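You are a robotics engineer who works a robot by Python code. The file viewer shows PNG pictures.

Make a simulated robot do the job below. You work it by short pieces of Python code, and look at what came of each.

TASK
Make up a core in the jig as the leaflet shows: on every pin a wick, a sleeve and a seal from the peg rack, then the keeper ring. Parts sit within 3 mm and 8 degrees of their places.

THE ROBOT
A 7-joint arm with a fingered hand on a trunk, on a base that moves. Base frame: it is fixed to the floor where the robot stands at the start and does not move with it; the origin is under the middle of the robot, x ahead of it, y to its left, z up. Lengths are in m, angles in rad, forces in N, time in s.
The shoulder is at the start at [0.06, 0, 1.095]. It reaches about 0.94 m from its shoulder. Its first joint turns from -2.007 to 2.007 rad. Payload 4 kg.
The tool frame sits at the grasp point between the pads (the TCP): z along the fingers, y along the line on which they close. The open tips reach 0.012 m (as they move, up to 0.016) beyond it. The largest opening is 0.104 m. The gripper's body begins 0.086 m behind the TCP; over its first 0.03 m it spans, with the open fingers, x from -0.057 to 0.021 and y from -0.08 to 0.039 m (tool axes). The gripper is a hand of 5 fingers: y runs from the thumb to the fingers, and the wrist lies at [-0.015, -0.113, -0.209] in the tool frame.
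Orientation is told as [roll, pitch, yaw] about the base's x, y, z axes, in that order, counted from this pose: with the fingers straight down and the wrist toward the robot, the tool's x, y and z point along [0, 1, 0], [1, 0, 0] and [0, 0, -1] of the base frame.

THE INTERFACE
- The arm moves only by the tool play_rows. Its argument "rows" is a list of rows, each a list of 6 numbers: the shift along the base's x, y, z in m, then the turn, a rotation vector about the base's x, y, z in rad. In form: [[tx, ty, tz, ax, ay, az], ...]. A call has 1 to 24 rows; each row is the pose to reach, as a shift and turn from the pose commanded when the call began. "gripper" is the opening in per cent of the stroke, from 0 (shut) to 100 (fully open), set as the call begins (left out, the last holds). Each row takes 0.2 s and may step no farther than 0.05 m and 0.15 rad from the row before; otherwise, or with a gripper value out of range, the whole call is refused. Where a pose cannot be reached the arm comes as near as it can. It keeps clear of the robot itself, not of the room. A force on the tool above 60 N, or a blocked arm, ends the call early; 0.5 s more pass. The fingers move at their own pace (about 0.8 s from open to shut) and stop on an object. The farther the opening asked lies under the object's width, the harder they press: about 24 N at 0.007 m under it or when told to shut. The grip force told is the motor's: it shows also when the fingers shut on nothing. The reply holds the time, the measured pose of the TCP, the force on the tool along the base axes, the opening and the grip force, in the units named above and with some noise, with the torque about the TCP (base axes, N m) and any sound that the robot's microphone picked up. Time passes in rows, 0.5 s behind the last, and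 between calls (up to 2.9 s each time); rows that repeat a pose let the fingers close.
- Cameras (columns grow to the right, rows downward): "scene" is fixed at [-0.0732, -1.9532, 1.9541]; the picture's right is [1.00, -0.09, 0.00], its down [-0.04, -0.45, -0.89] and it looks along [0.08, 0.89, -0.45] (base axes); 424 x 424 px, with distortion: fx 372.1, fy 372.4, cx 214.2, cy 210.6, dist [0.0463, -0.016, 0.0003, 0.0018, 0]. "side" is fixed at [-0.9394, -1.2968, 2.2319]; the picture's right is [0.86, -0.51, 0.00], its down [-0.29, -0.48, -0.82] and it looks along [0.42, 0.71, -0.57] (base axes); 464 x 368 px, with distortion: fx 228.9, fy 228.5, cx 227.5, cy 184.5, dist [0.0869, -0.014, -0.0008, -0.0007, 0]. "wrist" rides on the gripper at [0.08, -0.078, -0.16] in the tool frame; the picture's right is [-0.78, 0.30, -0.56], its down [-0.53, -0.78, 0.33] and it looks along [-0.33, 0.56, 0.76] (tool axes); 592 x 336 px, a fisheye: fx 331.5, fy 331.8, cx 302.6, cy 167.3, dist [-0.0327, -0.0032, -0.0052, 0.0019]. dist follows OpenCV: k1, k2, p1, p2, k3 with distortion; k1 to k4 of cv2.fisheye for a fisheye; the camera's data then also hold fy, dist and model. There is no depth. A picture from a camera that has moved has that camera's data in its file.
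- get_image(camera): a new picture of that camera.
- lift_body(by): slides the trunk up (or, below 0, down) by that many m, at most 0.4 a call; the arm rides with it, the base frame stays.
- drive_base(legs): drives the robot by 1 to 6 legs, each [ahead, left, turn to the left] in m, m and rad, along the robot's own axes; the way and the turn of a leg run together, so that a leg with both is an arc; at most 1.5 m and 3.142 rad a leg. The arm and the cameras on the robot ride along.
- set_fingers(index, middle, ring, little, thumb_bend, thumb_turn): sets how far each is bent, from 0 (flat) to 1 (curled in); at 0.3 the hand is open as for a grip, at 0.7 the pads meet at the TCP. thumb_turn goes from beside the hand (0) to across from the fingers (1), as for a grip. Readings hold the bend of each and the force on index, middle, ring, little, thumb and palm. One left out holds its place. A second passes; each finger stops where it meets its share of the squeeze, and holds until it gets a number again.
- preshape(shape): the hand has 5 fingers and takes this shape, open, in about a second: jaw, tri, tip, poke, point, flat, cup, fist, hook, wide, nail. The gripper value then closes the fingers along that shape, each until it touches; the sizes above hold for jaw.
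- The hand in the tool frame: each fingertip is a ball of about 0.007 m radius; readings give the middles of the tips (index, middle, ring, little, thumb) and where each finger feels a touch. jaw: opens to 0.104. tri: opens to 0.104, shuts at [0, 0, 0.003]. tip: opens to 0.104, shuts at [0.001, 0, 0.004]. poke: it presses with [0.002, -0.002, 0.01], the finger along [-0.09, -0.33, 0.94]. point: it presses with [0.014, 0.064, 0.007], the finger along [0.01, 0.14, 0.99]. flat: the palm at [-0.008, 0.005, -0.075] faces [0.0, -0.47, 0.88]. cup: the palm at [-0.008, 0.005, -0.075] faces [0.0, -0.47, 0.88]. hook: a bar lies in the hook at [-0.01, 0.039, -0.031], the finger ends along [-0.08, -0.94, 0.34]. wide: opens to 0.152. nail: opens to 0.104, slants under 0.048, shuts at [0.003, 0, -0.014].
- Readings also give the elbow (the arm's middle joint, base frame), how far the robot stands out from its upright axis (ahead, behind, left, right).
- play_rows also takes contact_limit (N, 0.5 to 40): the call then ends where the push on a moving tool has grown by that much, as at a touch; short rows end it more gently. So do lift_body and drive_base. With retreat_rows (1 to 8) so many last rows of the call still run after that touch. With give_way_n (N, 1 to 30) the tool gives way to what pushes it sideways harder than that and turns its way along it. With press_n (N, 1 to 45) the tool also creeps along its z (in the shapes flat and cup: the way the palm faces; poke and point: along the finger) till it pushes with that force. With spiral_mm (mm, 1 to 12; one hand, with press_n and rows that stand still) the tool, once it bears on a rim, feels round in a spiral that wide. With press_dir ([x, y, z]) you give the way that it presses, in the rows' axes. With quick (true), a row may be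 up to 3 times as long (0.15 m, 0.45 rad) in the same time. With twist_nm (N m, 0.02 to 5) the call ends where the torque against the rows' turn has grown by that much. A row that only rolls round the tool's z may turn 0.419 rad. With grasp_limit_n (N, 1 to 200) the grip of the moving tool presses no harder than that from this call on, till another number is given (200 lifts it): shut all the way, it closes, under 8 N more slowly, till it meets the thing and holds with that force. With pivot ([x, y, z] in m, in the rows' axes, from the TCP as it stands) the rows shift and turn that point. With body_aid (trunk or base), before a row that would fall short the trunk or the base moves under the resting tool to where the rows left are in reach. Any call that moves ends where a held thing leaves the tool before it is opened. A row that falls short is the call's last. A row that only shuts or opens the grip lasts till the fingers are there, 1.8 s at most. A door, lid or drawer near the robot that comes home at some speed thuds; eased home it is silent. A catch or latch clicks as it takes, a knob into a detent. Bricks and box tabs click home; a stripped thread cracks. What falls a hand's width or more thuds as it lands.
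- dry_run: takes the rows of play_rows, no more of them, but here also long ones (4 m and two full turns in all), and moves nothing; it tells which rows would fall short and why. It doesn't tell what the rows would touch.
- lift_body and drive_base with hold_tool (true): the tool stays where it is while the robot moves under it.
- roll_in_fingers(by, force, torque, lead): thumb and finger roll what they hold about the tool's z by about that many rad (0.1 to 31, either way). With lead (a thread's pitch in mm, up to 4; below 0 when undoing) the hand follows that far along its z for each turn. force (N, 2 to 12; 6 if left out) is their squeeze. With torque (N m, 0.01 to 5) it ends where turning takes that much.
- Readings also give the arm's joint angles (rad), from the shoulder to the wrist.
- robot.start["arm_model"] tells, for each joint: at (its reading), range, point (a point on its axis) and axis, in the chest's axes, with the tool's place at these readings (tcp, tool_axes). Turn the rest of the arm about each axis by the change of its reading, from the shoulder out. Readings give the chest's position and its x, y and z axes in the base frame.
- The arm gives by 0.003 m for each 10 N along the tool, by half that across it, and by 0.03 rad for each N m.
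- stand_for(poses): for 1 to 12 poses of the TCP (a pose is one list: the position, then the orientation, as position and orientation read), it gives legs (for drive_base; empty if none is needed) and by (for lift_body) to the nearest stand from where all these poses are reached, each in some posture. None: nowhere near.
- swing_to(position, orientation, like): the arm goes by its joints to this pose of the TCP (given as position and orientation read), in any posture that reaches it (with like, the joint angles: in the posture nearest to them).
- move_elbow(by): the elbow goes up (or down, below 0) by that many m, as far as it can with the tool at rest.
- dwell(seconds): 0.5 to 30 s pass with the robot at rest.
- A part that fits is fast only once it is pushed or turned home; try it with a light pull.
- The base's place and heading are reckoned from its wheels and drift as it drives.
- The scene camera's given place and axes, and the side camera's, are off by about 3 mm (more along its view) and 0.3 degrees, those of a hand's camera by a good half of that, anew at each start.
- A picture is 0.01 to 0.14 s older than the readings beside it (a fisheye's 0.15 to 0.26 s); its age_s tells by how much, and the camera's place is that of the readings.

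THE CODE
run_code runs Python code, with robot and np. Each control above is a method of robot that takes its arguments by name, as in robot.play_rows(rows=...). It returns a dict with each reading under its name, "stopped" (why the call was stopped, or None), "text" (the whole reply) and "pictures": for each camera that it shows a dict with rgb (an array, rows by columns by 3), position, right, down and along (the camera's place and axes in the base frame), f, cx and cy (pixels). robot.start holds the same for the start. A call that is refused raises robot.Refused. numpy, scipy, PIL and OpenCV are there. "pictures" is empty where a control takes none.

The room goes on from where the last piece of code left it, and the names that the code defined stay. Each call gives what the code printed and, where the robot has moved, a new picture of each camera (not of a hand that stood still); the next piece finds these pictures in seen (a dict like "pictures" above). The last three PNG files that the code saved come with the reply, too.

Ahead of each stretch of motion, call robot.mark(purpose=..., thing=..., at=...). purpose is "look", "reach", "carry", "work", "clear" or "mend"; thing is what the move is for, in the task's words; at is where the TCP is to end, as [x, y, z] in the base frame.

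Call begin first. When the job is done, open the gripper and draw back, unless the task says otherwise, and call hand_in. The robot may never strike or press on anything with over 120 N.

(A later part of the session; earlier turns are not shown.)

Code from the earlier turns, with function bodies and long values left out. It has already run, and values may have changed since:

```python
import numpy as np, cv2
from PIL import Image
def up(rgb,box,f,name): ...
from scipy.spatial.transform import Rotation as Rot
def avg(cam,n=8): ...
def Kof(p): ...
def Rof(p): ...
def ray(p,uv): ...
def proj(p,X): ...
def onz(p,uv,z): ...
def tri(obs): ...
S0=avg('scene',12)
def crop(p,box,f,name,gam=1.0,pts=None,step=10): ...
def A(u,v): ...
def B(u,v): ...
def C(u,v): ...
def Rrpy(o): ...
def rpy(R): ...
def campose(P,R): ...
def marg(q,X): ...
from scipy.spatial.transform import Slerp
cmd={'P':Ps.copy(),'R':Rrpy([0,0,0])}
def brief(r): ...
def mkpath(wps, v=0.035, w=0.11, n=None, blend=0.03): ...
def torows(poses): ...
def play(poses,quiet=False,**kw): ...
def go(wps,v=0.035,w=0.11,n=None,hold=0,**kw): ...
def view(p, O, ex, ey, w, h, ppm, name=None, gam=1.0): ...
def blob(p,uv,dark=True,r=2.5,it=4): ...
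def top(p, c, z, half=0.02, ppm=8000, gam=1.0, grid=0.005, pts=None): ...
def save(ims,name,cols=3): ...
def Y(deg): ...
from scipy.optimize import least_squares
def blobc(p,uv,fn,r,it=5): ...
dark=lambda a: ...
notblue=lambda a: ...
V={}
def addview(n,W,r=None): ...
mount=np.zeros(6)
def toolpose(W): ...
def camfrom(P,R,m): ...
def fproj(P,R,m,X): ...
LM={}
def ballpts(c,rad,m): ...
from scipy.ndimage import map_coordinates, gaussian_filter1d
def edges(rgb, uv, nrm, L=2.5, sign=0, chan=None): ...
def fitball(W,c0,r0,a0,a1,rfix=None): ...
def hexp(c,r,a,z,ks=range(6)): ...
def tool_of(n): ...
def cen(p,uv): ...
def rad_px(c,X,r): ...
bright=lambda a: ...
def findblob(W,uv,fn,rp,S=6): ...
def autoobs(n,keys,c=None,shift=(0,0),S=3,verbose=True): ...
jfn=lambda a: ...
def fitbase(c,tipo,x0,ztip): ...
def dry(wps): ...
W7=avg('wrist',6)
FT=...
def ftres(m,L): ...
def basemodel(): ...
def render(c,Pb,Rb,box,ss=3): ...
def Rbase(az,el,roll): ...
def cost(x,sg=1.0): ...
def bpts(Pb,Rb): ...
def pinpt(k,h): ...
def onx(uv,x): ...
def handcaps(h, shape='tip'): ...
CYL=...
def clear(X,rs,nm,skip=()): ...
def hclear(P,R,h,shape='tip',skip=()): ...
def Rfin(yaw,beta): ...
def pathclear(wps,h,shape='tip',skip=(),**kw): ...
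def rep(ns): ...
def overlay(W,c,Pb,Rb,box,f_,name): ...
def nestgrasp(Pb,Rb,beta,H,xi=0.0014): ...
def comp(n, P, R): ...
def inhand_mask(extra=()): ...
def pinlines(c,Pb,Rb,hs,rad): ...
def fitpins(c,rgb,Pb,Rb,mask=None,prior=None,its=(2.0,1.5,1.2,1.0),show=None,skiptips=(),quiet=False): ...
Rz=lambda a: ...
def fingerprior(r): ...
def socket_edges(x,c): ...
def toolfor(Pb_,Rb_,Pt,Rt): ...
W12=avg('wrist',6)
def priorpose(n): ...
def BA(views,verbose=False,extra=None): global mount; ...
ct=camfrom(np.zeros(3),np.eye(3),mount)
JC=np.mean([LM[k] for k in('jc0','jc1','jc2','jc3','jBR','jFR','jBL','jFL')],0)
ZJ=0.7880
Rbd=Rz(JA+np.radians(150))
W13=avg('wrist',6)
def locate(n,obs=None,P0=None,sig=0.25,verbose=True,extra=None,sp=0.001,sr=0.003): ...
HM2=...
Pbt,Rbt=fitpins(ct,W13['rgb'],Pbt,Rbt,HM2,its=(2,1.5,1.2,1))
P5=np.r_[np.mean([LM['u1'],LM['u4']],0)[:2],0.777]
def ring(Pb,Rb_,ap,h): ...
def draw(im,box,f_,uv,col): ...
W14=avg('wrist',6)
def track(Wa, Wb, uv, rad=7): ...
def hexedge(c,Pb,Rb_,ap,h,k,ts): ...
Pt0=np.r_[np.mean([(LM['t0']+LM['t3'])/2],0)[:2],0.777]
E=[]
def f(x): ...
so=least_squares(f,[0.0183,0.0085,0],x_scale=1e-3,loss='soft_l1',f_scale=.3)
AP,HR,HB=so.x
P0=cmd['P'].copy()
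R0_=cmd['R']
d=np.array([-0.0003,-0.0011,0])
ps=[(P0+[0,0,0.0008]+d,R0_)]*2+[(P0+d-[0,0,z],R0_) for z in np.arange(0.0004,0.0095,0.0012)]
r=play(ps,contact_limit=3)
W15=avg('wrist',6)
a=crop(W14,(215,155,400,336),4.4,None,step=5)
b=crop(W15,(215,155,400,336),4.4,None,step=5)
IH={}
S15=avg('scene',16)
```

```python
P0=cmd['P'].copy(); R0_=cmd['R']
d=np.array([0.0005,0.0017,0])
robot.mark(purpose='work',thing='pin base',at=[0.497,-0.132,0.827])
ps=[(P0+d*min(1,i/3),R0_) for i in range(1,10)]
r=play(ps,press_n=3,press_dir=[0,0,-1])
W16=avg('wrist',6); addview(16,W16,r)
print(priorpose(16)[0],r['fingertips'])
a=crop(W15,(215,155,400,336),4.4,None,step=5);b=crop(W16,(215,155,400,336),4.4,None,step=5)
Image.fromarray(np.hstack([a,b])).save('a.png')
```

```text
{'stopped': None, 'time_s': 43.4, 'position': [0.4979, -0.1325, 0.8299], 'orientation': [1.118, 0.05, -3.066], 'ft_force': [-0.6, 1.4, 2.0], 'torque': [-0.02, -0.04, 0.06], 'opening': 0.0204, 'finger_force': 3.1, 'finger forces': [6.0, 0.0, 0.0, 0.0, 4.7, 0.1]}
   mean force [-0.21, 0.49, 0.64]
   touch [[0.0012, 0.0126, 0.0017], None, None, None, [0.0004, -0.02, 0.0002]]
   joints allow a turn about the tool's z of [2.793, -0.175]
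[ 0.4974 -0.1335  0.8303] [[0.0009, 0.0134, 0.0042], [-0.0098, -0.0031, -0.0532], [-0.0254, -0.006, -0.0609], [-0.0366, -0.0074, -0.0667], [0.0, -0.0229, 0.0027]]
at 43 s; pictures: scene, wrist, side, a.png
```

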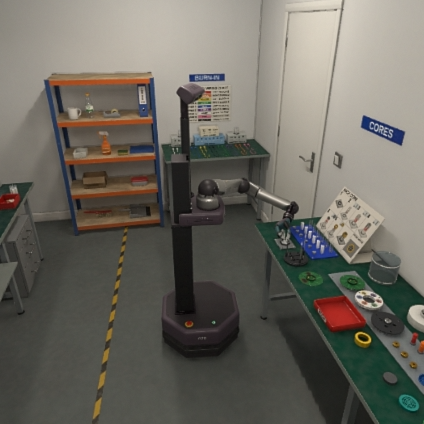

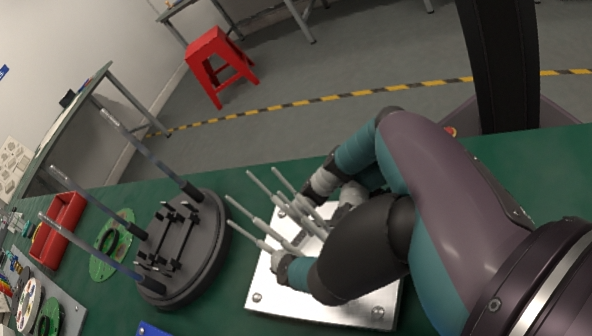

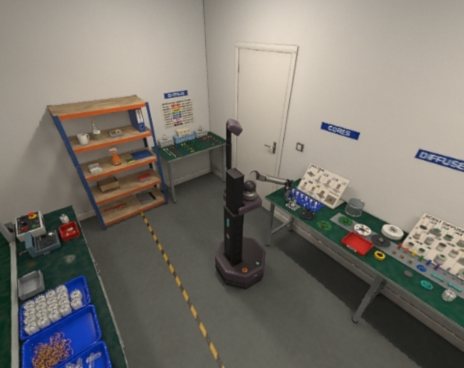

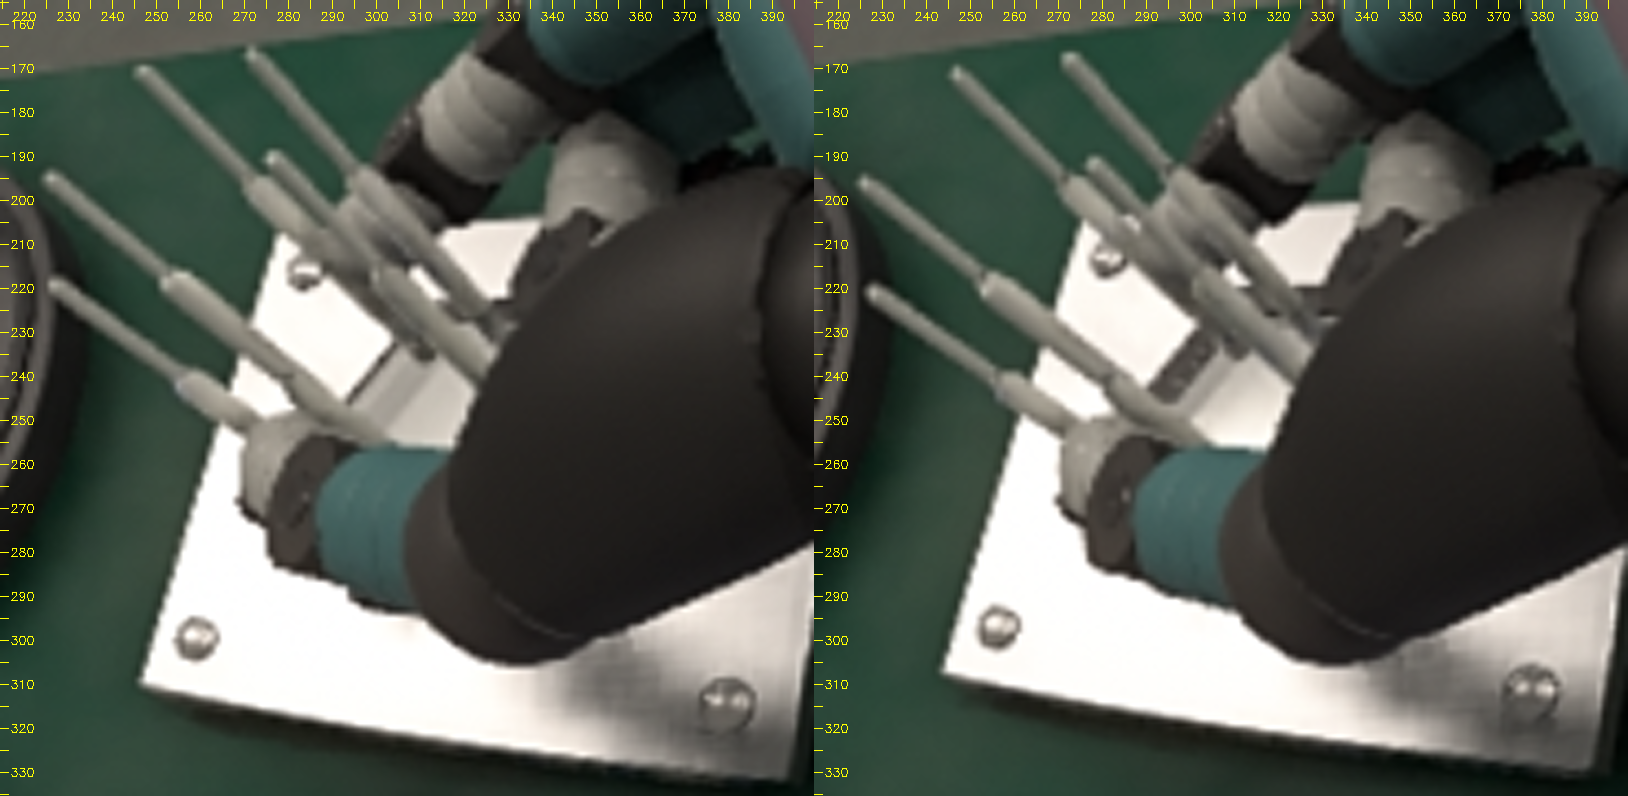

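```python
def basefit(n,prev,W):
    for k in('jBR','jBL','jc1','jc0'):
        c=camfrom(*priorpose(n),mount); V[n]['obs'][k]=track2(V[prev]['W'],W,V[prev]['obs'][k],6)
    locate(n,P0=(priorpose(n)[0],V[prev]['R']),sr=0.001,sp=0.003,verbose=False)
    p,R_=fitpins(ct,W['rgb'],Pbt,Rbt,HM2,its=(2.5,2,1.5,1.2,1),quiet=True,prior=lambda P_,R_:[((P_+R_[:,2]*0.04-(Pbt+Rbt[:,2]*0.04))@np.array([-.4,.39,.83]))/1e-4])
    Pw=V[n]['P']+V[n]['R']@p; Rw=V[n]['R']@R_
    print(n,'tool',V[n]['P'],'base-JC',np.round((Pw-JC)*1e3,2),'axis',Rw[:,2],'yaw',round(np.degrees(np.arctan2(Rw[1,0],Rw[0,0])),2))
def track2(Wa,Wb,uv,rad=7,S=6):
    a=Wa['rgb'].astype(np.float32).mean(2); b=Wb['rgb'].astype(np.float32).mean(2)
    ys,xs_=np.mgrid[-rad:rad+1,-rad:rad+1]; T=map_coordinates(a,[uv[1]+ys,uv[0]+xs_],order=3,mode='nearest'); T=(T-T.mean())/T.std()
    def f(d,o=3):
        I=map_coordinates(b,[uv[1]+d[1]+ys,uv[0]+d[0]+xs_],order=o,mode='nearest'); return ((I-I.mean())/(I.std()+1e-6)-T).ravel()
    d0=min(((f((i,j),1)**2).sum(),(i+.01,j+.01)) for i in range(-S,S+1) for j in range(-S,S+1))[1]
    return np.array(uv)+least_squares(f,d0,jac='3-point',diff_step=None,x_scale=1.0).x
basefit(16,15,W16)
r=play([(cmd['P'].copy(),cmd['R'])]*6,press_n=5,press_dir=[0,0,-1])
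W17=avg('wrist',6); addview(17,W17,r); basefit(17,16,W17)
save([crop(W,(280,212,340,262),12,None,step=2) for W in(W16,W17)],'a.png',2)
```

```text
16 tool [ 0.4971 -0.132   0.8297] base-JC [-0.41 -0.23  2.26] axis [ 0.0142 -0.0131  0.9998] yaw 156.82
{'stopped': None, 'time_s': 44.7, 'position': [0.4978, -0.1312, 0.8281], 'orientation': [1.118, 0.05, -3.068], 'ft_force': [-2.1, 1.8, 3.7], 'torque': [0.0, 0.05, -0.01], 'opening': 0.0182, 'finger_force': 4.7, 'finger forces': [10.4, 0.0, 0.0, 0.0, 6.8, 0.0]}
   mean force [-1.11, 2.18, 2.54]
   touch [[0.0015, 0.0122, 0.0001], None, None, None, [0.0013, -0.0192, -0.0015]]
   joints allow a turn about the tool's z of [2.793, -0.175]
   heard snap
17 tool [ 0.497  -0.1307  0.8274] base-JC [-0.84 -0.3   0.59] axis [0.0117 0.0104 0.9999] yaw 156.58
at 45 s; pictures: scene, wrist, side, a.png
```

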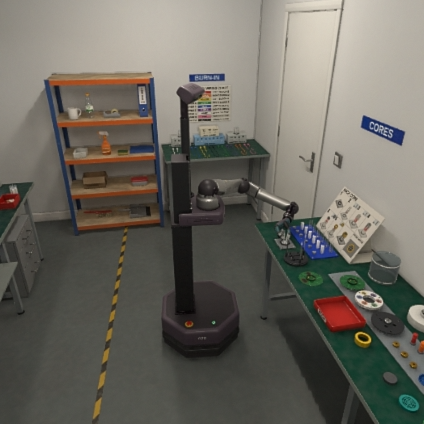

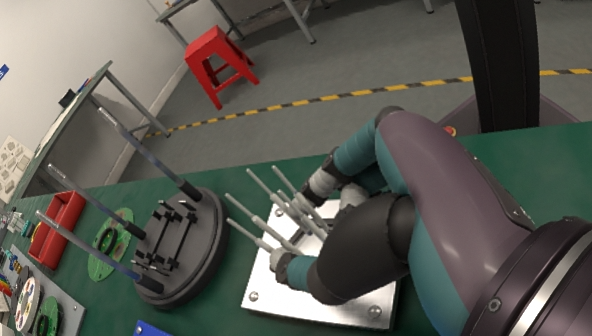

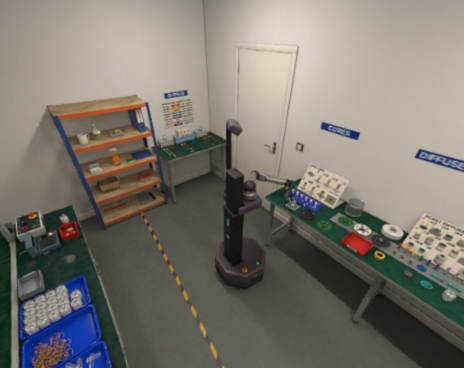

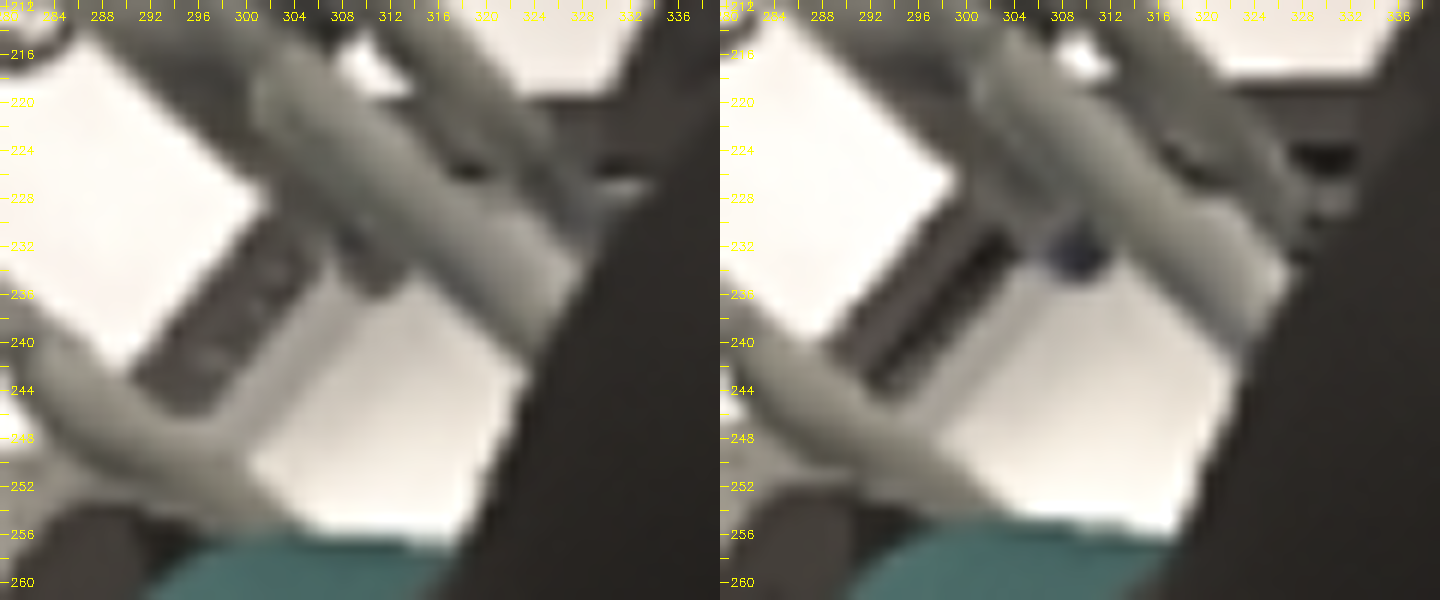

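```python
z0=cmd['P'][2]
r=play([(cmd['P'].copy(),cmd['R'])]*7,press_n=2,press_dir=[0,0,1])
W18=avg('wrist',4); addview(18,W18,r); basefit(18,17,W18)
```

```text
{'stopped': None, 'time_s': 46.3, 'position': [0.4976, -0.1319, 0.8298], 'orientation': [1.118, 0.049, -3.066], 'ft_force': [-1.6, 2.7, -2.5], 'torque': [0.0, 0.01, -0.07], 'opening': 0.0182, 'finger_force': 5.2, 'finger forces': [10.2, 0.0, 0.1, 0.0, 6.1, 0.0]}
   mean force [-1.08, 2.39, -1.41]
   touch [[0.0011, 0.0121, 0.0022], None, None, None, [0.0004, -0.0191, -0.0025]]
   joints allow a turn about the tool's z of [2.793, -0.175]
18 tool [ 0.497  -0.1311  0.8289] base-JC [-0.47  0.76  0.86] axis [0.0078 0.0037 1.    ] yaw 156.63
at 46 s; pictures: scene, wrist, side
```

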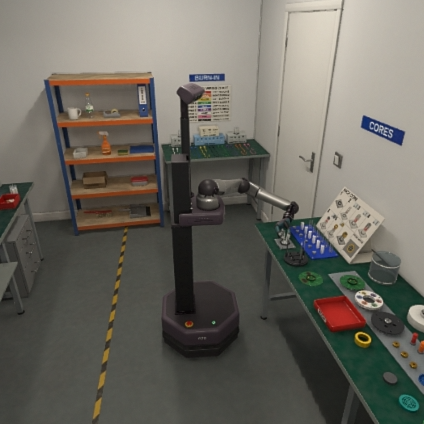

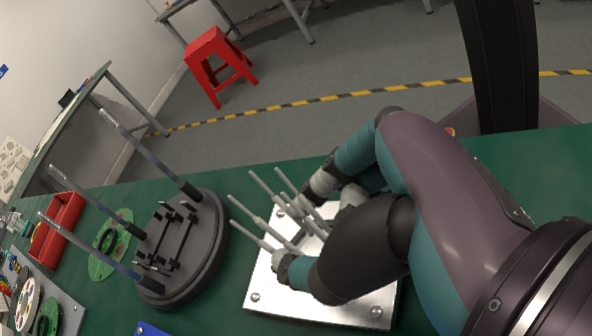

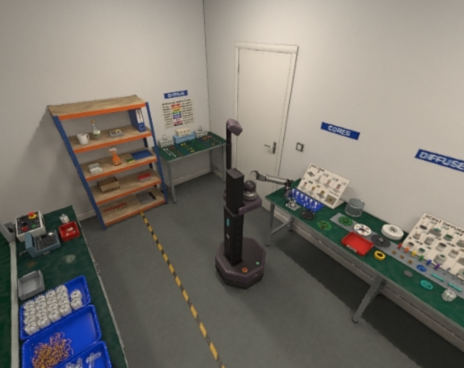

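```python
VS=[0,1,2,3,4,5,7,8,9,12]
def polar(c,X,r0,a0,rgb=None,chan=None,L=0.0012):
    th=np.radians(np.arange(0,360,4.)); d=np.c_[np.cos(th),np.sin(th),0*th]
    rr=r0(th-a0)[:,None]+np.linspace(-L,L,41)[None]
    uv=proj(c,(X+rr[...,None]*d[:,None]).reshape(-1,3)).reshape(rr.shape+(2,)); img=c['rgb'].astype(float)
    pr=np.stack([map_coordinates(img[...,i],[uv[...,1],uv[...,0]],order=3,mode='nearest') for i in range(3)],-1)
    g=np.linalg.norm(gaussian_filter1d(pr,3,axis=1,order=1),axis=2); i=g[:,2:-2].argmax(1)+2
    return th,rr[np.arange(len(th)),i],g.max(1)
def rfun(co): return lambda t:sum(co[i]*np.cos(3*i*t) for i in range(len(co)))
def fitshape(c,X,co,a0,free=True):
    X=np.array(X,float); co=np.array(co,float)
    for it in range(4):
        th,rr,g=polar(c,X,rfun(co),a0,L=0.0016 if it<2 else 0.001); pts=X[:2]+rr[:,None]*np.c_[np.cos(th),np.sin(th)]
        def f(x):
            d=pts-x[:2]; return (np.hypot(*d.T)-rfun(x[3:] if free else co)(np.arctan2(d[:,1],d[:,0])-x[2]))*1e3
        so=least_squares(f,np.r_[X[:2],a0,co if free else []],x_scale=np.r_[1e-3,1e-3,.1,[1e-3]*(len(co) if free else 0)],loss='soft_l1',f_scale=0.15); X[:2]=so.x[:2]; a0=so.x[2]
        if free: co=so.x[3:]
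    return X,a0,co,np.median(np.abs(so.fun))
cw=[0.0078,0.0016,0.0004,0,0]; cs=[0.0089,0.0020,0.0006,0,0]
for n,k,a_,co in((3,'w5',0,cw),(2,'w5',0,cw),(2,'w4',-0.25,cw),(2,'s5',0.1,cs),(4,'s5',0.1,cs),(4,'s4',-0.1,cs)):
    X,a_,co,e=fitshape(V[n]['c'],LM[k],co,a_); print(n,k,np.round((X-LM[k])*1e3,2),round(np.degrees(a_),1),np.round(co*1e3,2),'tip',round(rfun(co)(0.)*1e3,2),'in',round(rfun(co)(np.pi/3)*1e3,2),round(e,2))
    if (n,k)==(3,'w5'): CW=co
    if (n,k)==(2,'s5'): CS=co
ANG={}
for k,a_ in dict(w0=20,w1=20,w2=8,w3=-5,w4=-14,w5=0,s0=30,s1=20,s2=-28,s3=-3,s4=-8,s5=8).items():
    out=[]
    for n in (1,2,4,7):
        if k in V[n]['obs'] and not(n==1 and k=='s0') and not (n==2 and k=='s4') and not(n==4 and k=='s2'):
            X,a2,_,e=fitshape(V[n]['c'],LM[k],CW if k[0]=='w' else CS,np.radians(a_),False); out.append(np.degrees(a2))
    ANG[k]=np.median(out); print(k,LM[k],np.round(out,1))
```

```text
3 w5 [-0.04 -0.08  0.  ] 0.8 [ 7.9   1.34  0.3  -0.    0.01] tip 9.55 in 6.87 0.09
2 w5 [ 0.13 -0.03  0.  ] 1.8 [ 8.    1.35  0.26 -0.02 -0.05] tip 9.54 in 6.88 0.09
2 w4 [-0.17  0.05  0.  ] -17.0 [ 7.95  1.34  0.29  0.06 -0.02] tip 9.61 in 6.82 0.1
2 s5 [ 0.07 -0.07  0.  ] 8.6 [9.11 1.85 0.36 0.02 0.  ] tip 11.34 in 7.61 0.06
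4 s5 [-0.11  0.08  0.  ] 7.9 [9.05 1.72 0.38 0.07 0.03] tip 11.25 in 7.68 0.15
4 s4 [0.03 0.04 0.  ] -10.4 [9.02 1.81 0.37 0.04 0.04] tip 11.27 in 7.57 0.14
w0 [0.6489 0.0199 0.8313] [22.5 23.1]
w1 [ 0.6553 -0.034   0.8313] [20.9 23.3]
w2 [ 0.6616 -0.0878  0.8313] [6.1 6.7]
w3 [ 0.6679 -0.1413  0.8313] [-3.8 -4.5]
w4 [ 0.6742 -0.1951  0.8313] [-14.9 -16.8 -16.4]
w5 [ 0.6806 -0.2487  0.8313] [-0.5  1.3  5.6]
s0 [0.6065 0.0358 0.7984] [40.8]
s1 [ 0.6088 -0.0165  0.7984] [23.3 23.5]
s2 [ 0.6172 -0.0612  0.7983] [-38.7 -37. ]
s3 [ 0.6267 -0.1334  0.7984] [-5.5 -5.  -4.6]
s4 [ 0.6296 -0.1902  0.7984] [-10.9 -10.6]
s5 [ 0.6344 -0.2549  0.7983] [10.2  8.5  7.7]
at 46 s; pictures: none, as the robot has not moved
```

```python
CYL['core']=(JC[:2],0.019,0.870); CYL['jig']=(JC[:2],0.072,0.7885); CYL['sock']=(JC[:2],0.030,0.7945)
for i in range(6): CYL['w%d'%i]=(LM['w%d'%i][:2],0.0096,0.8315); CYL['s%d'%i]=(LM['s%d'%i][:2],0.0115,0.7985); CYL['g%d'%i]=(LM['w%d'%i][:2]+[0.054,0.0066],0.012,0.847)
def grasp_pose(X,yaw,depth,yoff=0.0006):
    R=Y(yaw); return np.array(X)+[0,0,-depth+0.0037]-R@np.array([0.0002,yoff,0]),R
Pg,Rg=grasp_pose(LM['w2'],ANG['w2'],0.006); print(Pg,hclear(Pg,Rg,0.021,'tri',skip=['w2'])[:3])
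P0=cmd['P'].copy(); R0_=cmd['R'].copy()
w1=[(P0-0.002*R0_[:,2]-0.002*R0_[:,1],R0_),(P0-0.045*R0_[:,2]+[0,0,0.008],R0_),(P0-0.06*R0_[:,2]+[0.005,0,0.035],Slerp([0,1],Rot.from_matrix([R0_,Y(150)]))(0.3).as_matrix())]
w2=[([0.54,-0.075,0.915],Y(140)),([0.60,-0.08,0.91],Y(65)),(Pg+[-0.008,0,0.05],Y(ANG['w2']+8)),(Pg+[0,0,0.028],Rg),(Pg,Rg)]
print(pathclear(w1+w2,0.03,'tri',skip=['core','w2']), hclear(*w1[-1],0.058,'tri')[:2])
dry(w1+w2)
```

```text
[ 0.661 -0.088  0.829] [(5.0, 'g2', 'f2'), (18.6, 'g3', 'curl'), (26.4, 'w3', 'curl')]
(-0.8, 'g2', 'f2', 104, 106) [(51.0, 'core', 't1'), (81.0, 'jig', 'f1')]
every row is in reach
at 46 s; pictures: scene, wrist, side
```

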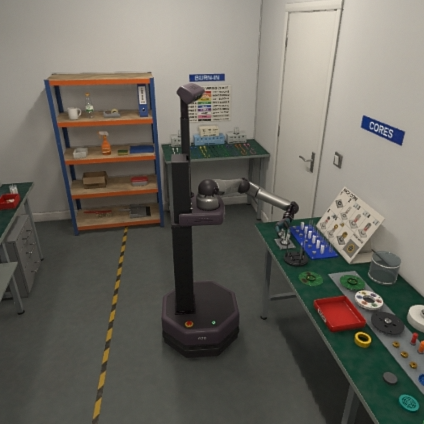

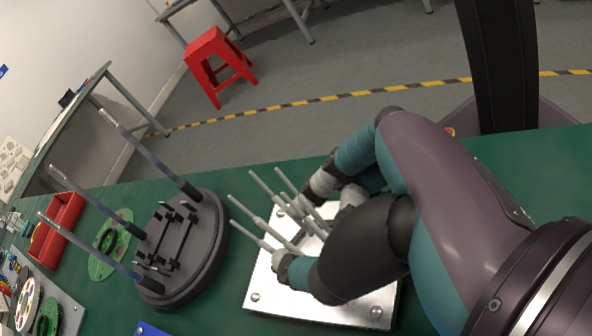

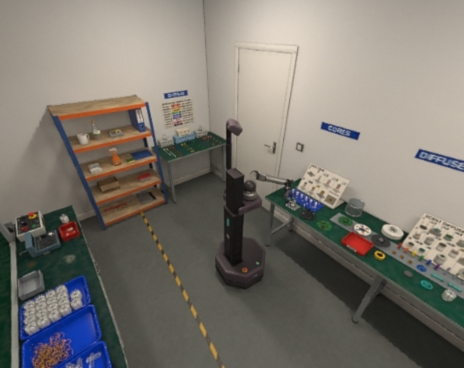

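```python
robot.mark(purpose='clear',thing='pin base',at=[float(x) for x in w1[-1][0]])
ps=[(P0,R0_)]*2+mkpath(w1,v=0.022)
r=play(ps,gripper=45,grasp_limit_n=200)
W19=avg('wrist',4); addview(19,W19,r)
robot.mark(purpose='reach',thing='wick',at=[float(x) for x in Pg])
r=robot.preshape(shape='tri'); print(r['fingertips'])
OFF=np.array([0.0015,0.0003,0.0])
r=go([(P+OFF,R) for P,R in w2],v=0.03,w=0.13,gripper=24)
print(r['fingertips'],r['joint angles'],r['elbow'])
W20=avg('wrist',6); addview(20,W20,r)
c=camfrom(*priorpose(20),mount)
crop(W20,(0,0,592,336),2.6,'a.png',pts=proj(c,list(LM.values())),step=20)
crop(W20,(240,160,360,290),9,'b.png',pts=proj(c,list(LM.values())),step=5)
crop(W19,(0,0,592,336),2.6,'c.png',step=20)
```

```text
{'stopped': None, 'time_s': 50.3, 'position': [0.4973, -0.0779, 0.8905], 'orientation': [0.787, 0.106, 3.047], 'ft_force': [-0.1, 0.6, 0.9], 'torque': [0.0, -0.01, 0.01], 'opening': 0.0475, 'finger_force': 0.0, 'finger forces': [0.0, 0.0, 0.1, 0.1, 0.1, 0.0]}
   joints allow a turn about the tool's z of [3.142, -3.142]
[[0.0079, 0.0593, 0.0025], [-0.0088, 0.0519, 0.0037], [-0.0248, -0.0064, -0.0565], [-0.0358, -0.0084, -0.0613], [-0.0002, -0.06, 0.0023]]
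{'stopped': None, 'time_s': 58.1, 'position': [0.6625, -0.0885, 0.8301], 'orientation': [0.002, -0.003, 0.123], 'ft_force': [-0.2, 0.1, -0.7], 'torque': [0.0, 0.0, 0.01], 'opening': 0.0242, 'finger_force': 0.0, 'finger forces': [0.0, 0.1, 0.1, 0.0, 0.1, 0.0]}
   joints allow a turn about the tool's z of [0.524, -1.92]
[[0.0089, 0.0203, 0.0037], [-0.0091, 0.0189, 0.0038], [-0.0248, -0.0075, -0.0551], [-0.0358, -0.0084, -0.0613], [0.0004, -0.02, 0.003]] [-0.325, 1.148, -0.88, 1.525, -1.304, -0.77, 1.597] [0.3647, 0.1012, 1.2361]
at 58 s; pictures: scene, wrist, side, a.png, b.png, c.png
```

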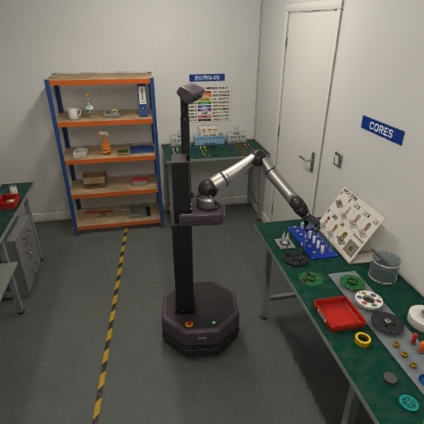

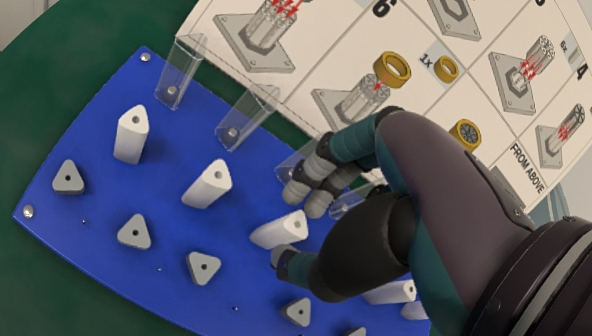

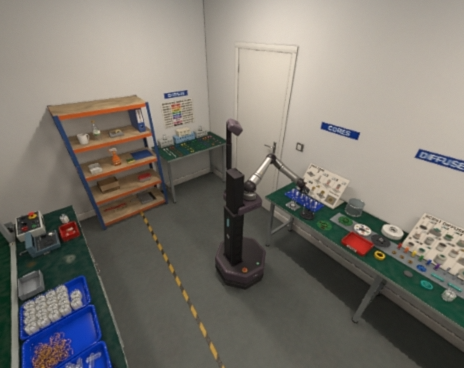

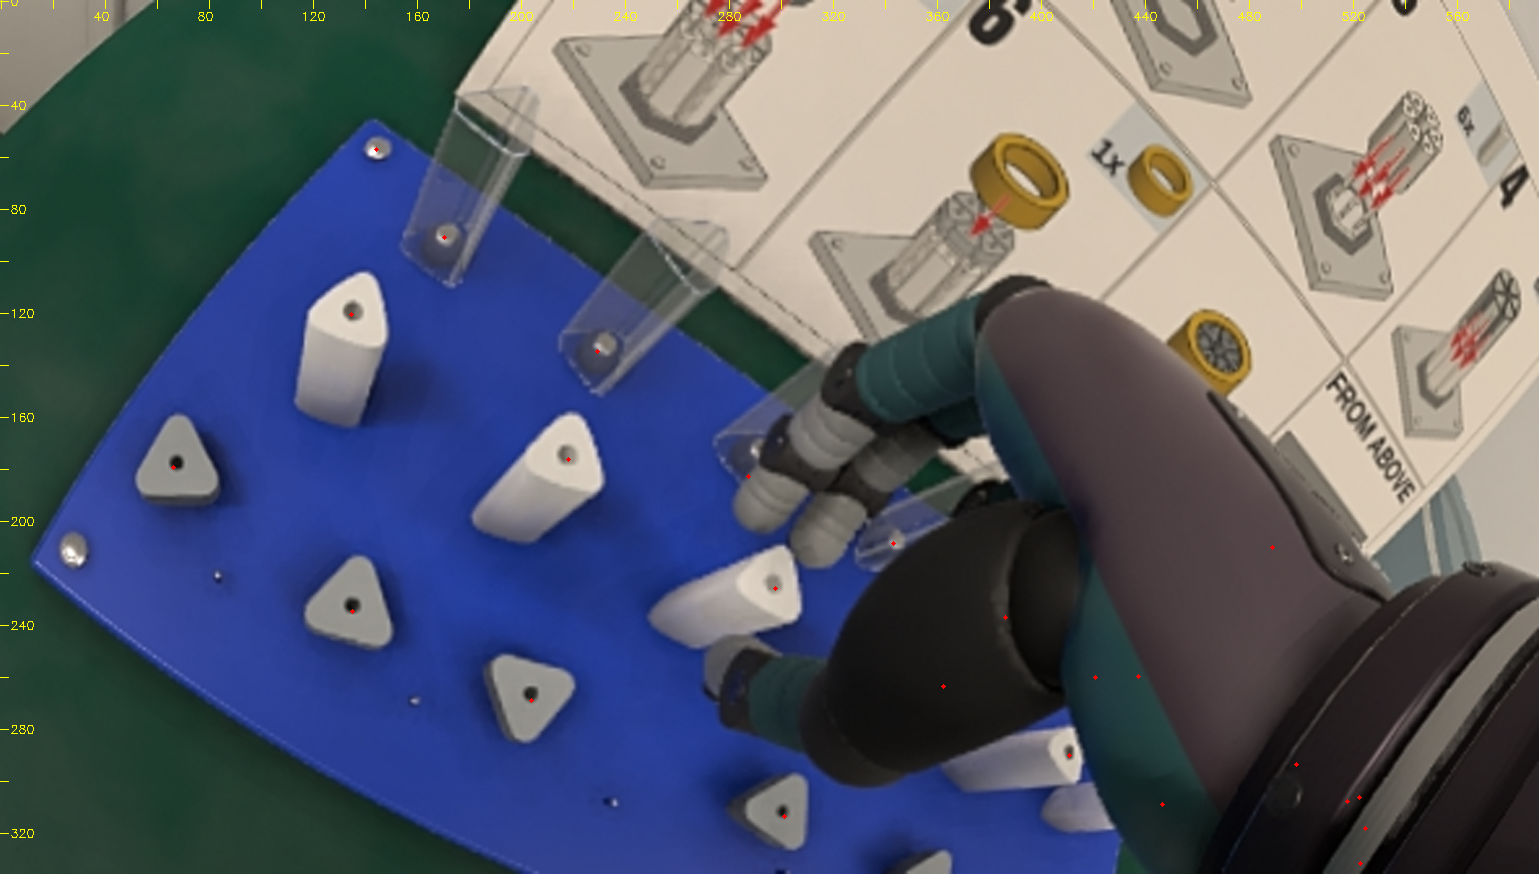

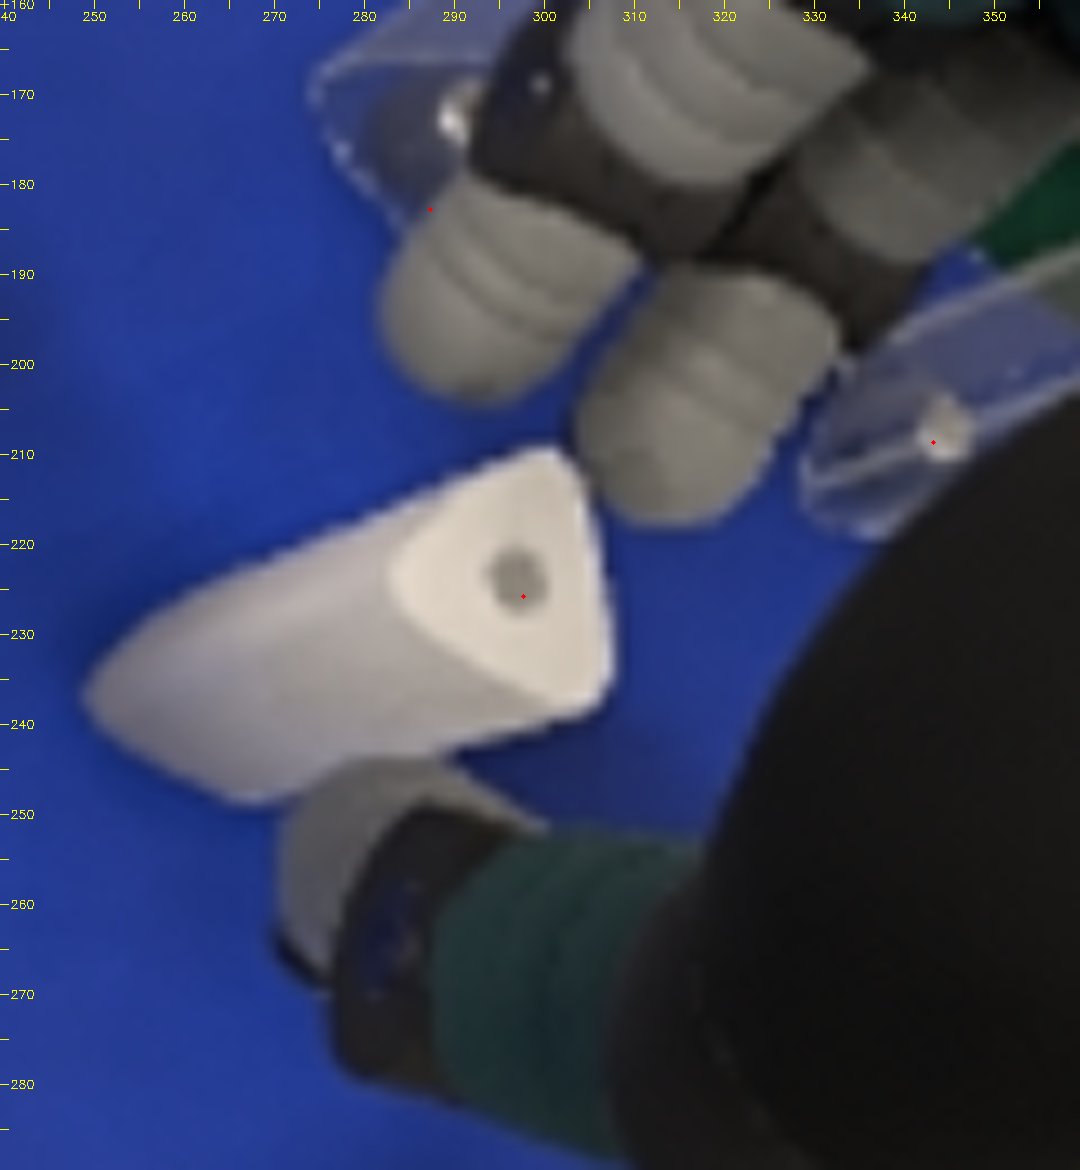

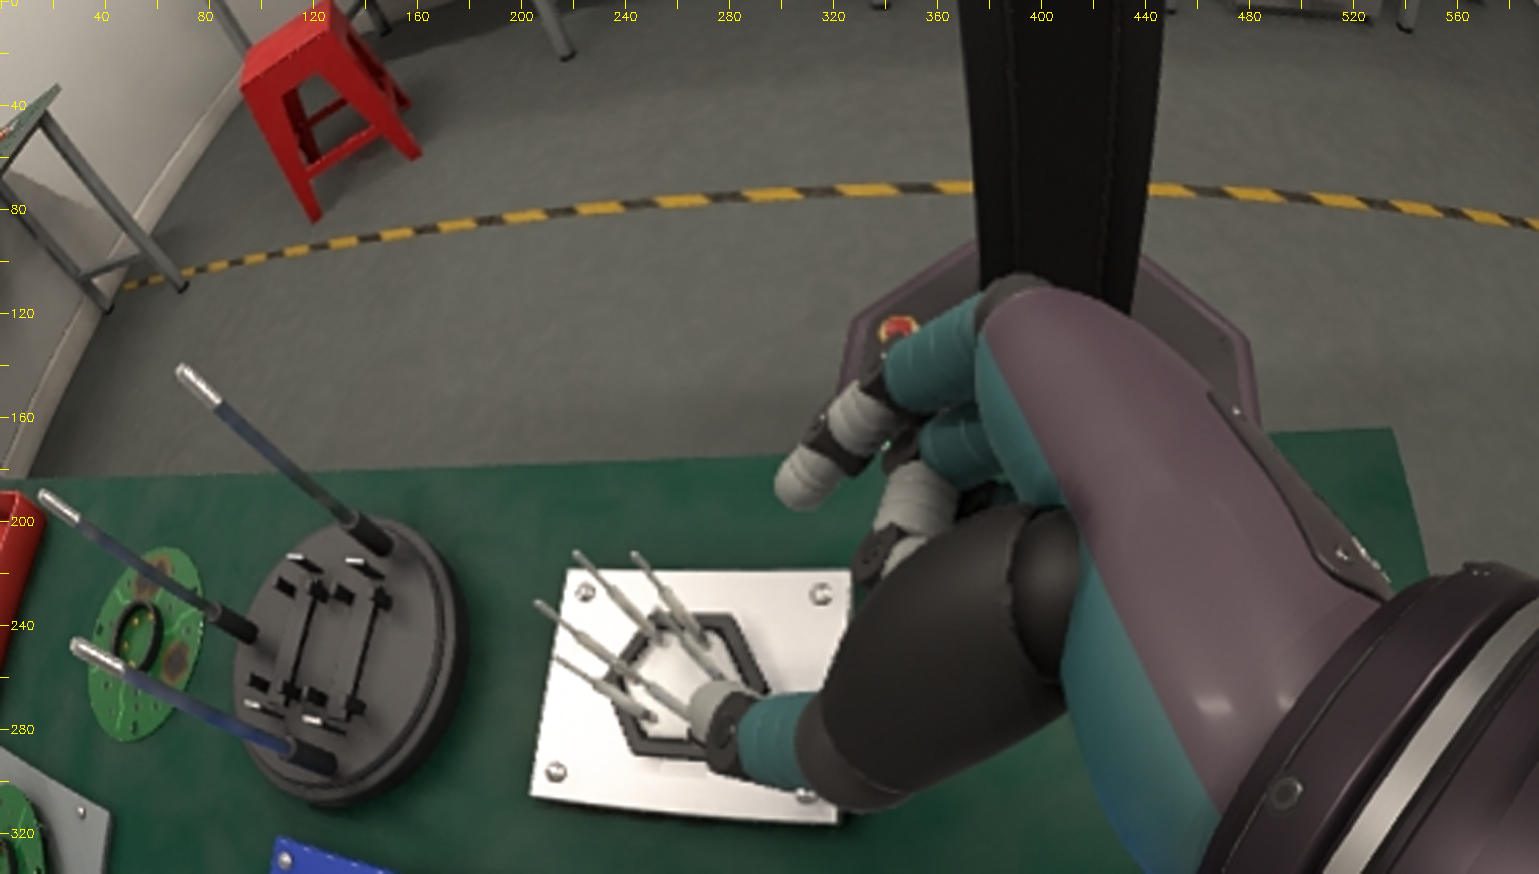

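```python
LM['g1']=onz(c,(232,131.7),0.791)[0]
autoobs(20,['s0','s1','s2','s3','w0','w1','w2','w4','g0','g1','g3','rBL'],c=c,shift=(0.3,-1.5))
V[20]['obs']['rFL']=blobc(W20,(28,211.5),notblue,7.5); V[7]['obs']['rFL']=blobc(W7,(143.3,62.3),notblue,4.5)
V[19]['obs'].update(jc2=np.array([218.2,218.4]),jc3=np.array([326.6,219.2]),jc1=np.array([203.4,305.2]),jFR=np.array([225.1,227.3]),jFL=np.array([315.4,227.9]),jBR=np.array([213.7,296.2]),jc0=np.array([321.2,316.1]))
autoobs(19,['rFR'],S=5)
ft=np.array(r['fingertips']); FT+=[(ft[0],fitball(W20,(292.7,193.7),11,40,190,10.9)[0],.3),(ft[1],fitball(W20,(314,207.5),11,30,130,10.7)[0],.4)]
VS+=[19,20]; BA(VS,verbose=[19,20],extra=ftres); rep([19,20]); ct=camfrom(np.zeros(3),np.eye(3),mount)
print([np.round(fproj(np.zeros(3),np.eye(3),mount,c_)[0]-uv,1) for c_,uv,sg in FT])
JC=np.mean([LM[k] for k in('jc0','jc1','jc2','jc3','jBR','jFR','jBL','jFL')],0); print('JC',JC,LM['w2'],LM['rFL'],LM['s2'])
def fingermask(r,pad=0.0015):
    f_=np.array(r['fingertips']); m=np.zeros((336,592),np.uint8)
    cv2.fillPoly(m,[np.array([(376,112),(400,100),(480,150),(545,215),(592,212),(592,336),(420,336),(405,275),(335,308),(305,295),(303,262),(318,240),(335,215),(365,190),(372,160)])],1)
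    for i in (0,1,4):
        h=abs(f_[i][1]); t=(h-0.0128)/(0.0256)
        if i==4: ch=[f_[i]+[0.0008,0,0.001],np.array([0.002,-0.025-0.021*t,-0.018-0.003*t]),np.array([0.003,-0.031-0.008*t,-0.048])]; rs=[0.0072,0.0095,0.012]
        else:
            if f_[i][2]<-0.02: continue
            ch=[f_[i],np.array([f_[i][0]+.0005,0.022+0.022*t,-0.008-0.002*t]),np.array([f_[i][0]+.001,0.030+0.0133*t,-0.034]),np.array([f_[i][0]+.002,0.028,-0.079])]; rs=[0.007,0.008,0.0095,0.011]
        for j in range(len(ch)-1):
            for u in np.linspace(0,1,10):
                X=ch[j]*(1-u)+ch[j+1]*u; rr=rs[j]*(1-u)+rs[j+1]*u+pad; uv=proj(ct,X)[0]
                cv2.circle(m,(int(uv[0]*16),int(uv[1]*16)),int(16*rr/np.linalg.norm(X-ct['position'])*331),1 if i==4 else 2,-1,8,4)
    return m   # 1: thumb/palm (in front), 2: fingers (behind the part)
TH=np.radians(np.arange(0,360,6.)); THF=np.radians(np.arange(0,360,1.))
def outline(co,th):
    r_=rfun(co)(th); dr=-sum(co[i]*3*i*np.sin(3*i*th) for i in range(len(co)))
    p=np.c_[r_*np.cos(th),r_*np.sin(th),0*th]; t=np.c_[dr*np.cos(th)-r_*np.sin(th),dr*np.sin(th)+r_*np.cos(th),0*th]; t/=np.linalg.norm(t,axis=1)[:,None]
    return p,t,np.c_[t[:,1],-t[:,0],0*th]
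def prism_pts(c,Pt,Rp,co,Hh,hole):
    # Pt: top centre; Rp z up. returns local points, tangents, outward normals, kind
    cl=Rp.T@(c['position']-Pt); p,t,n_=outline(co,TH); face=((cl-p)*n_).sum(1)/np.linalg.norm(cl[:2])
    P_=[p];T_=[t];N_=[n_];K=[np.where(face>0,1,0)]
    sel=face>0.25; P_.append(p[sel]-[0,0,Hh]);T_.append(t[sel]);N_.append(n_[sel]);K.append(np.full(sel.sum(),2))
    pf,tf,nf=outline(co,THF); d=pf[:,:2]-cl[:2]; an=np.arctan2(d[:,0]*-cl[1]-d[:,1]*-cl[0],d@-cl[:2]); zs=np.linspace(0.002,Hh-0.002,max(4,int(Hh/0.002)))
    for i in(an.argmin(),an.argmax()):
        P_.append(pf[i]-np.outer(zs,[0,0,1]));T_.append(np.tile([0,0,1.],(len(zs),1)));N_.append(np.tile(nf[i],(len(zs),1)));K.append(np.full(len(zs),3))
    if hole:
        th=np.radians(np.arange(0,360,24.)); u=np.c_[np.cos(th),np.sin(th),0*th]; P_.append(hole*u);T_.append(np.c_[-u[:,1],u[:,0],0*th]);N_.append(u);K.append(np.full(len(th),4))
    return np.vstack(P_),np.vstack(T_),np.vstack(N_),np.concatenate(K)
def fitprism(c,rgb,Pt,Rp,co,Hh,hole,mask=None,prior=None,its=(3,2,1.3,1.0),show=None,thr=5,quiet=False,freeH=False):
    x=np.zeros(9)
    def pose(x): return Pt+x[:3],Rot.from_rotvec(x[3:6]).as_matrix()@Rp
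    for Ls in its:
        P_,R_=pose(x); p,t,n3,K=prism_pts(c,P_,R_,co,Hh,hole)
        X=p@R_.T+P_; uv=proj(c,X); d=proj(c,X+1e-4*t@R_.T)-uv; nn=np.c_[-d[:,1],d[:,0]]; nn/=np.linalg.norm(nn,axis=1)[:,None]; nn*=np.sign(((proj(c,X+1e-4*n3@R_.T)-uv)*nn).sum(1))[:,None]
        e,st=edges(rgb,uv,nn,Ls,0); ok=st>thr
        if mask is not None:
            mv=mask[np.clip(uv[:,1].round(),0,335).astype(int),np.clip(uv[:,0].round(),0,591).astype(int)]; ok&=(mv!=1)&~((mv==2)&(K>=2)&(K<4))
        wt=np.clip(st/25,0.3,1)
        def f(x):
            P_,R_=pose(x); q=p.copy(); q[K==2,2]-=x[8]; u=proj(c,q@R_.T+P_)
            r_=((((u-e)*nn).sum(1)+np.where(K==4,x[7],np.where(K==1,0,x[6])))*wt)[ok]/0.3
            return np.r_[r_,x[6]/0.1,x[7]/0.3,x[8]/(0.01 if freeH else 1e-5),prior(P_,R_) if prior else []]
        so=least_squares(f,x,x_scale=[1e-3]*3+[.02]*3+[.3,.3,1e-3],loss='soft_l1',f_scale=1.0); x=so.x
    sd=np.sqrt(np.diag(np.linalg.inv(so.jac.T@so.jac)))
    if not quiet: print('n',np.bincount(K[ok],minlength=5),'med px',round(np.median(np.abs(so.fun))*.3,2),'bias',np.round(x[6:8],2),'H',round((Hh+x[8])*1e3,2),'sd',np.round(sd[:6]*1e3,2))
    P_,R_=pose(x)
    if show: q=p.copy(); q[K==2,2]-=x[8]; crop(rgb,show[0],show[1],show[2],pts=proj(c,q@R_.T+P_)[ok],step=5)
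    return P_,R_
HW=0.046
def upright(z): return lambda P_,R_:[R_[0,2]/0.002,R_[1,2]/0.002,(P_[2]-z)/0.0001]
for n,k in((20,'w0'),(20,'w1'),(3,'w5'),(4,'w4'),(4,'w5'),(7,'w1')):
    P_,R_=fitprism(V[n]['c'],V[n]['W']['rgb'],LM[k],Rz(np.radians(ANG[k])),CW,HW,0.0022,prior=upright(LM[k][2]),freeH=True); print(n,k,np.round((P_-LM[k])*1e3,2),round(np.degrees(np.arctan2(R_[1,0],R_[0,0])),1))
for n,k in((20,'s1'),(20,'s2'),(20,'s3'),(4,'s4'),(4,'s5'),(20,'s0')):
    P_,R_=fitprism(V[n]['c'],V[n]['W']['rgb'],LM[k],Rz(np.radians(ANG[k])),CS,0.012,0.0017,prior=upright(LM[k][2]),freeH=True); ANG[k]=np.degrees(np.arctan2(R_[1,0],R_[0,0])); print(n,k,np.round((P_-LM[k])*1e3,2),round(ANG[k],1))
P_,R_=fitprism(V[20]['c'],W20['rgb'],LM['w2'],Rz(np.radians(ANG['w2'])),CW,HW,0.0022,mask=fingermask(r),prior=upright(LM['w2'][2]),freeH=True,show=((240,180,340,270),10,'a.png'))
print('in tool',(P_-V[20]['P'])@V[20]['R'],V[20]['R'].T@R_)
```

```text
s0 [ 1.  -0.2]; s1 [-0.2 -0.6]; s2 [-0.7 -0.9]; s3 [-0.9 -0.5]; w0 [0.1 0.3]; w1 [-0.9 -0.3]; w2 [-0.8 -0.5]; w4 [-0.4  0. ]; g0 [0.7 0.2]; g1 [-0.1  1.8]; g3 [1.1 0.3]; rBL [0.4 0.9]; 
rFR [-0.1 -0.3]; 
19 [ 0.2 -1.8 -0.5 -0.9  1.3  2. ] {'jc2': [-0.3, 0.1], 'jc3': [-0.2, -0.2], 'jc1': [0.2, 0.0], 'jFR': [-0.1, -0.2], 'jFL': [-0.1, 0.4], 'jBR': [0.1, 0.1], 'jc0': [0.2, 0.0], 'rFR': [0.0, -0.2]}
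20 [-0.7 -0.1  0.2  3.   5.   1.2] {'s0': [-0.1, -0.0], 's1': [0.1, -0.0], 's2': [0.1, 0.0], 's3': [0.1, 0.0], 'w0': [-0.0, -0.0], 'w1': [0.1, -0.0], 'w2': [0.0, 0.0], 'w4': [0.0, 0.0], 'g0': [-0.1, 0.1], 'g1': [0.0, 0.1], 'g3': [-0.4, 0.0], 'rBL': [0.1, -0.1], 'rFL': [-0.0, 0.0]}
mount [ 1.46 -0.6   0.35  4.22  4.47 -1.03] cost 168.7
19 est-pic [ 0.7 -1.  -1.3] est-cmd [ 0.1 -2.4 -0.1] [-6.  14.  16.2] est-read [-0.2 -2.7  0.3] max px 0.4
20 est-pic [-0.6 -0.2  0.4] est-cmd [-0.8 -0.7  1.1] [ 5.3  2.1 11.3] est-read [-0.8  0.   0.1] max px 0.4
[array([-0.4,  0.2]), array([-0.9,  0.5]), array([2.2, 1.9]), array([-0.6, -0.3]), array([-0.8, -0.4]), array([2.8, 2.6]), array([1.1, 0.4]), array([ 0.2, -1.9]), array([0.5, 0.3])]
JC [ 0.5002 -0.1337  0.7884] [ 0.6619 -0.0872  0.8315] [0.5748 0.0471 0.7868] [ 0.6175 -0.0604  0.7983]
n [38 21 21 46 15] med px 0.13 bias [ 0.26 -0.14] H 45.02 sd [0.06 0.04 0.1  1.81 4.35 8.46]
20 w0 [-0.02 -0.13  0.  ] 22.3
n [33 25 21 46 15] med px 0.15 bias [ 0.29 -0.08] H 45.83 sd [ 0.06  0.03  0.1   1.3   2.74 10.42]
20 w1 [-0.08 -0.06  0.01] 21.4
n [25 33 22 45 15] med px 0.12 bias [0.17 0.02] H 44.59 sd [0.03 0.03 0.1  1.8  1.91 6.37]
3 w5 [-0.1  -0.09  0.  ] 1.4
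n [24 31 33 46 15] med px 0.11 bias [ 0.16 -0.31] H 45.28 sd [ 0.1   0.08  0.1   1.77  2.37 11.75]
4 w4 [-0.15 -0.06  0.  ] -15.7
n [37 23 21 46 15] med px 0.13 bias [ 0.12 -0.23] H 45.39 sd [ 0.1   0.06  0.1   2.37  2.64 13.45]
4 w5 [-0.17  0.01  0.01] 3.3
n [37 23 21 46 15] med px 0.1 bias [ 0.33 -0.35] H 45.07 sd [ 0.13  0.07  0.1   1.8   1.97 16.97]
7 w1 [-0.12 -0.09  0.01] 22.0
n [39 21  6 12 15] med px 0.09 bias [-0.07 -0.06] H 9.17 sd [0.04 0.03 0.1  2.   2.01 6.53]
20 s1 [ 0.03  0.09 -0.01] 22.9
n [38 22  2  9 15] med px 0.09 bias [-0.15 -0.08] H 8.85 sd [0.04 0.04 0.1  2.03 1.99 7.33]
20 s2 [ 0.03  0.02 -0.  ] -39.0
n [23 37  1  8 15] med px 0.12 bias [-0.02 -0.41] H 10.76 sd [0.05 0.07 0.1  1.98 1.98 9.14]
20 s3 [ 0.02 -0.02 -0.01] -5.5
n [23 37 17  8 15] med px 0.07 bias [-0.08 -0.18] H 9.48 sd [ 0.07  0.08  0.1   1.98  1.98 11.24]
4 s4 [ 0.06  0.07 -0.01] -10.5
n [37 23  1 12 15] med px 0.09 bias [-0.08 -0.31] H 10.23 sd [ 0.07  0.05  0.1   2.    1.99 10.7 ]
4 s5 [-0.02  0.02 -0.  ] 8.0
n [37 23  3 11 15] med px 0.11 bias [-0.11 -0.17] H 11.05 sd [0.04 0.05 0.1  2.01 1.99 7.23]
20 s0 [ 0.13 -0.05 -0.01] 41.0
n [24 29 26 32 15] med px 0.13 bias [ 0.19 -0.15] H 45.88 sd [0.07 0.06 0.1  1.61 1.94 8.92]
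in tool [ 0.0013  0.0002 -0.0013] [[ 0.0208  0.9998  0.0053]
 [ 0.9998 -0.0208 -0.0006]
 [-0.0005  0.0053 -1.    ]]
at 58 s; pictures: a.png
```

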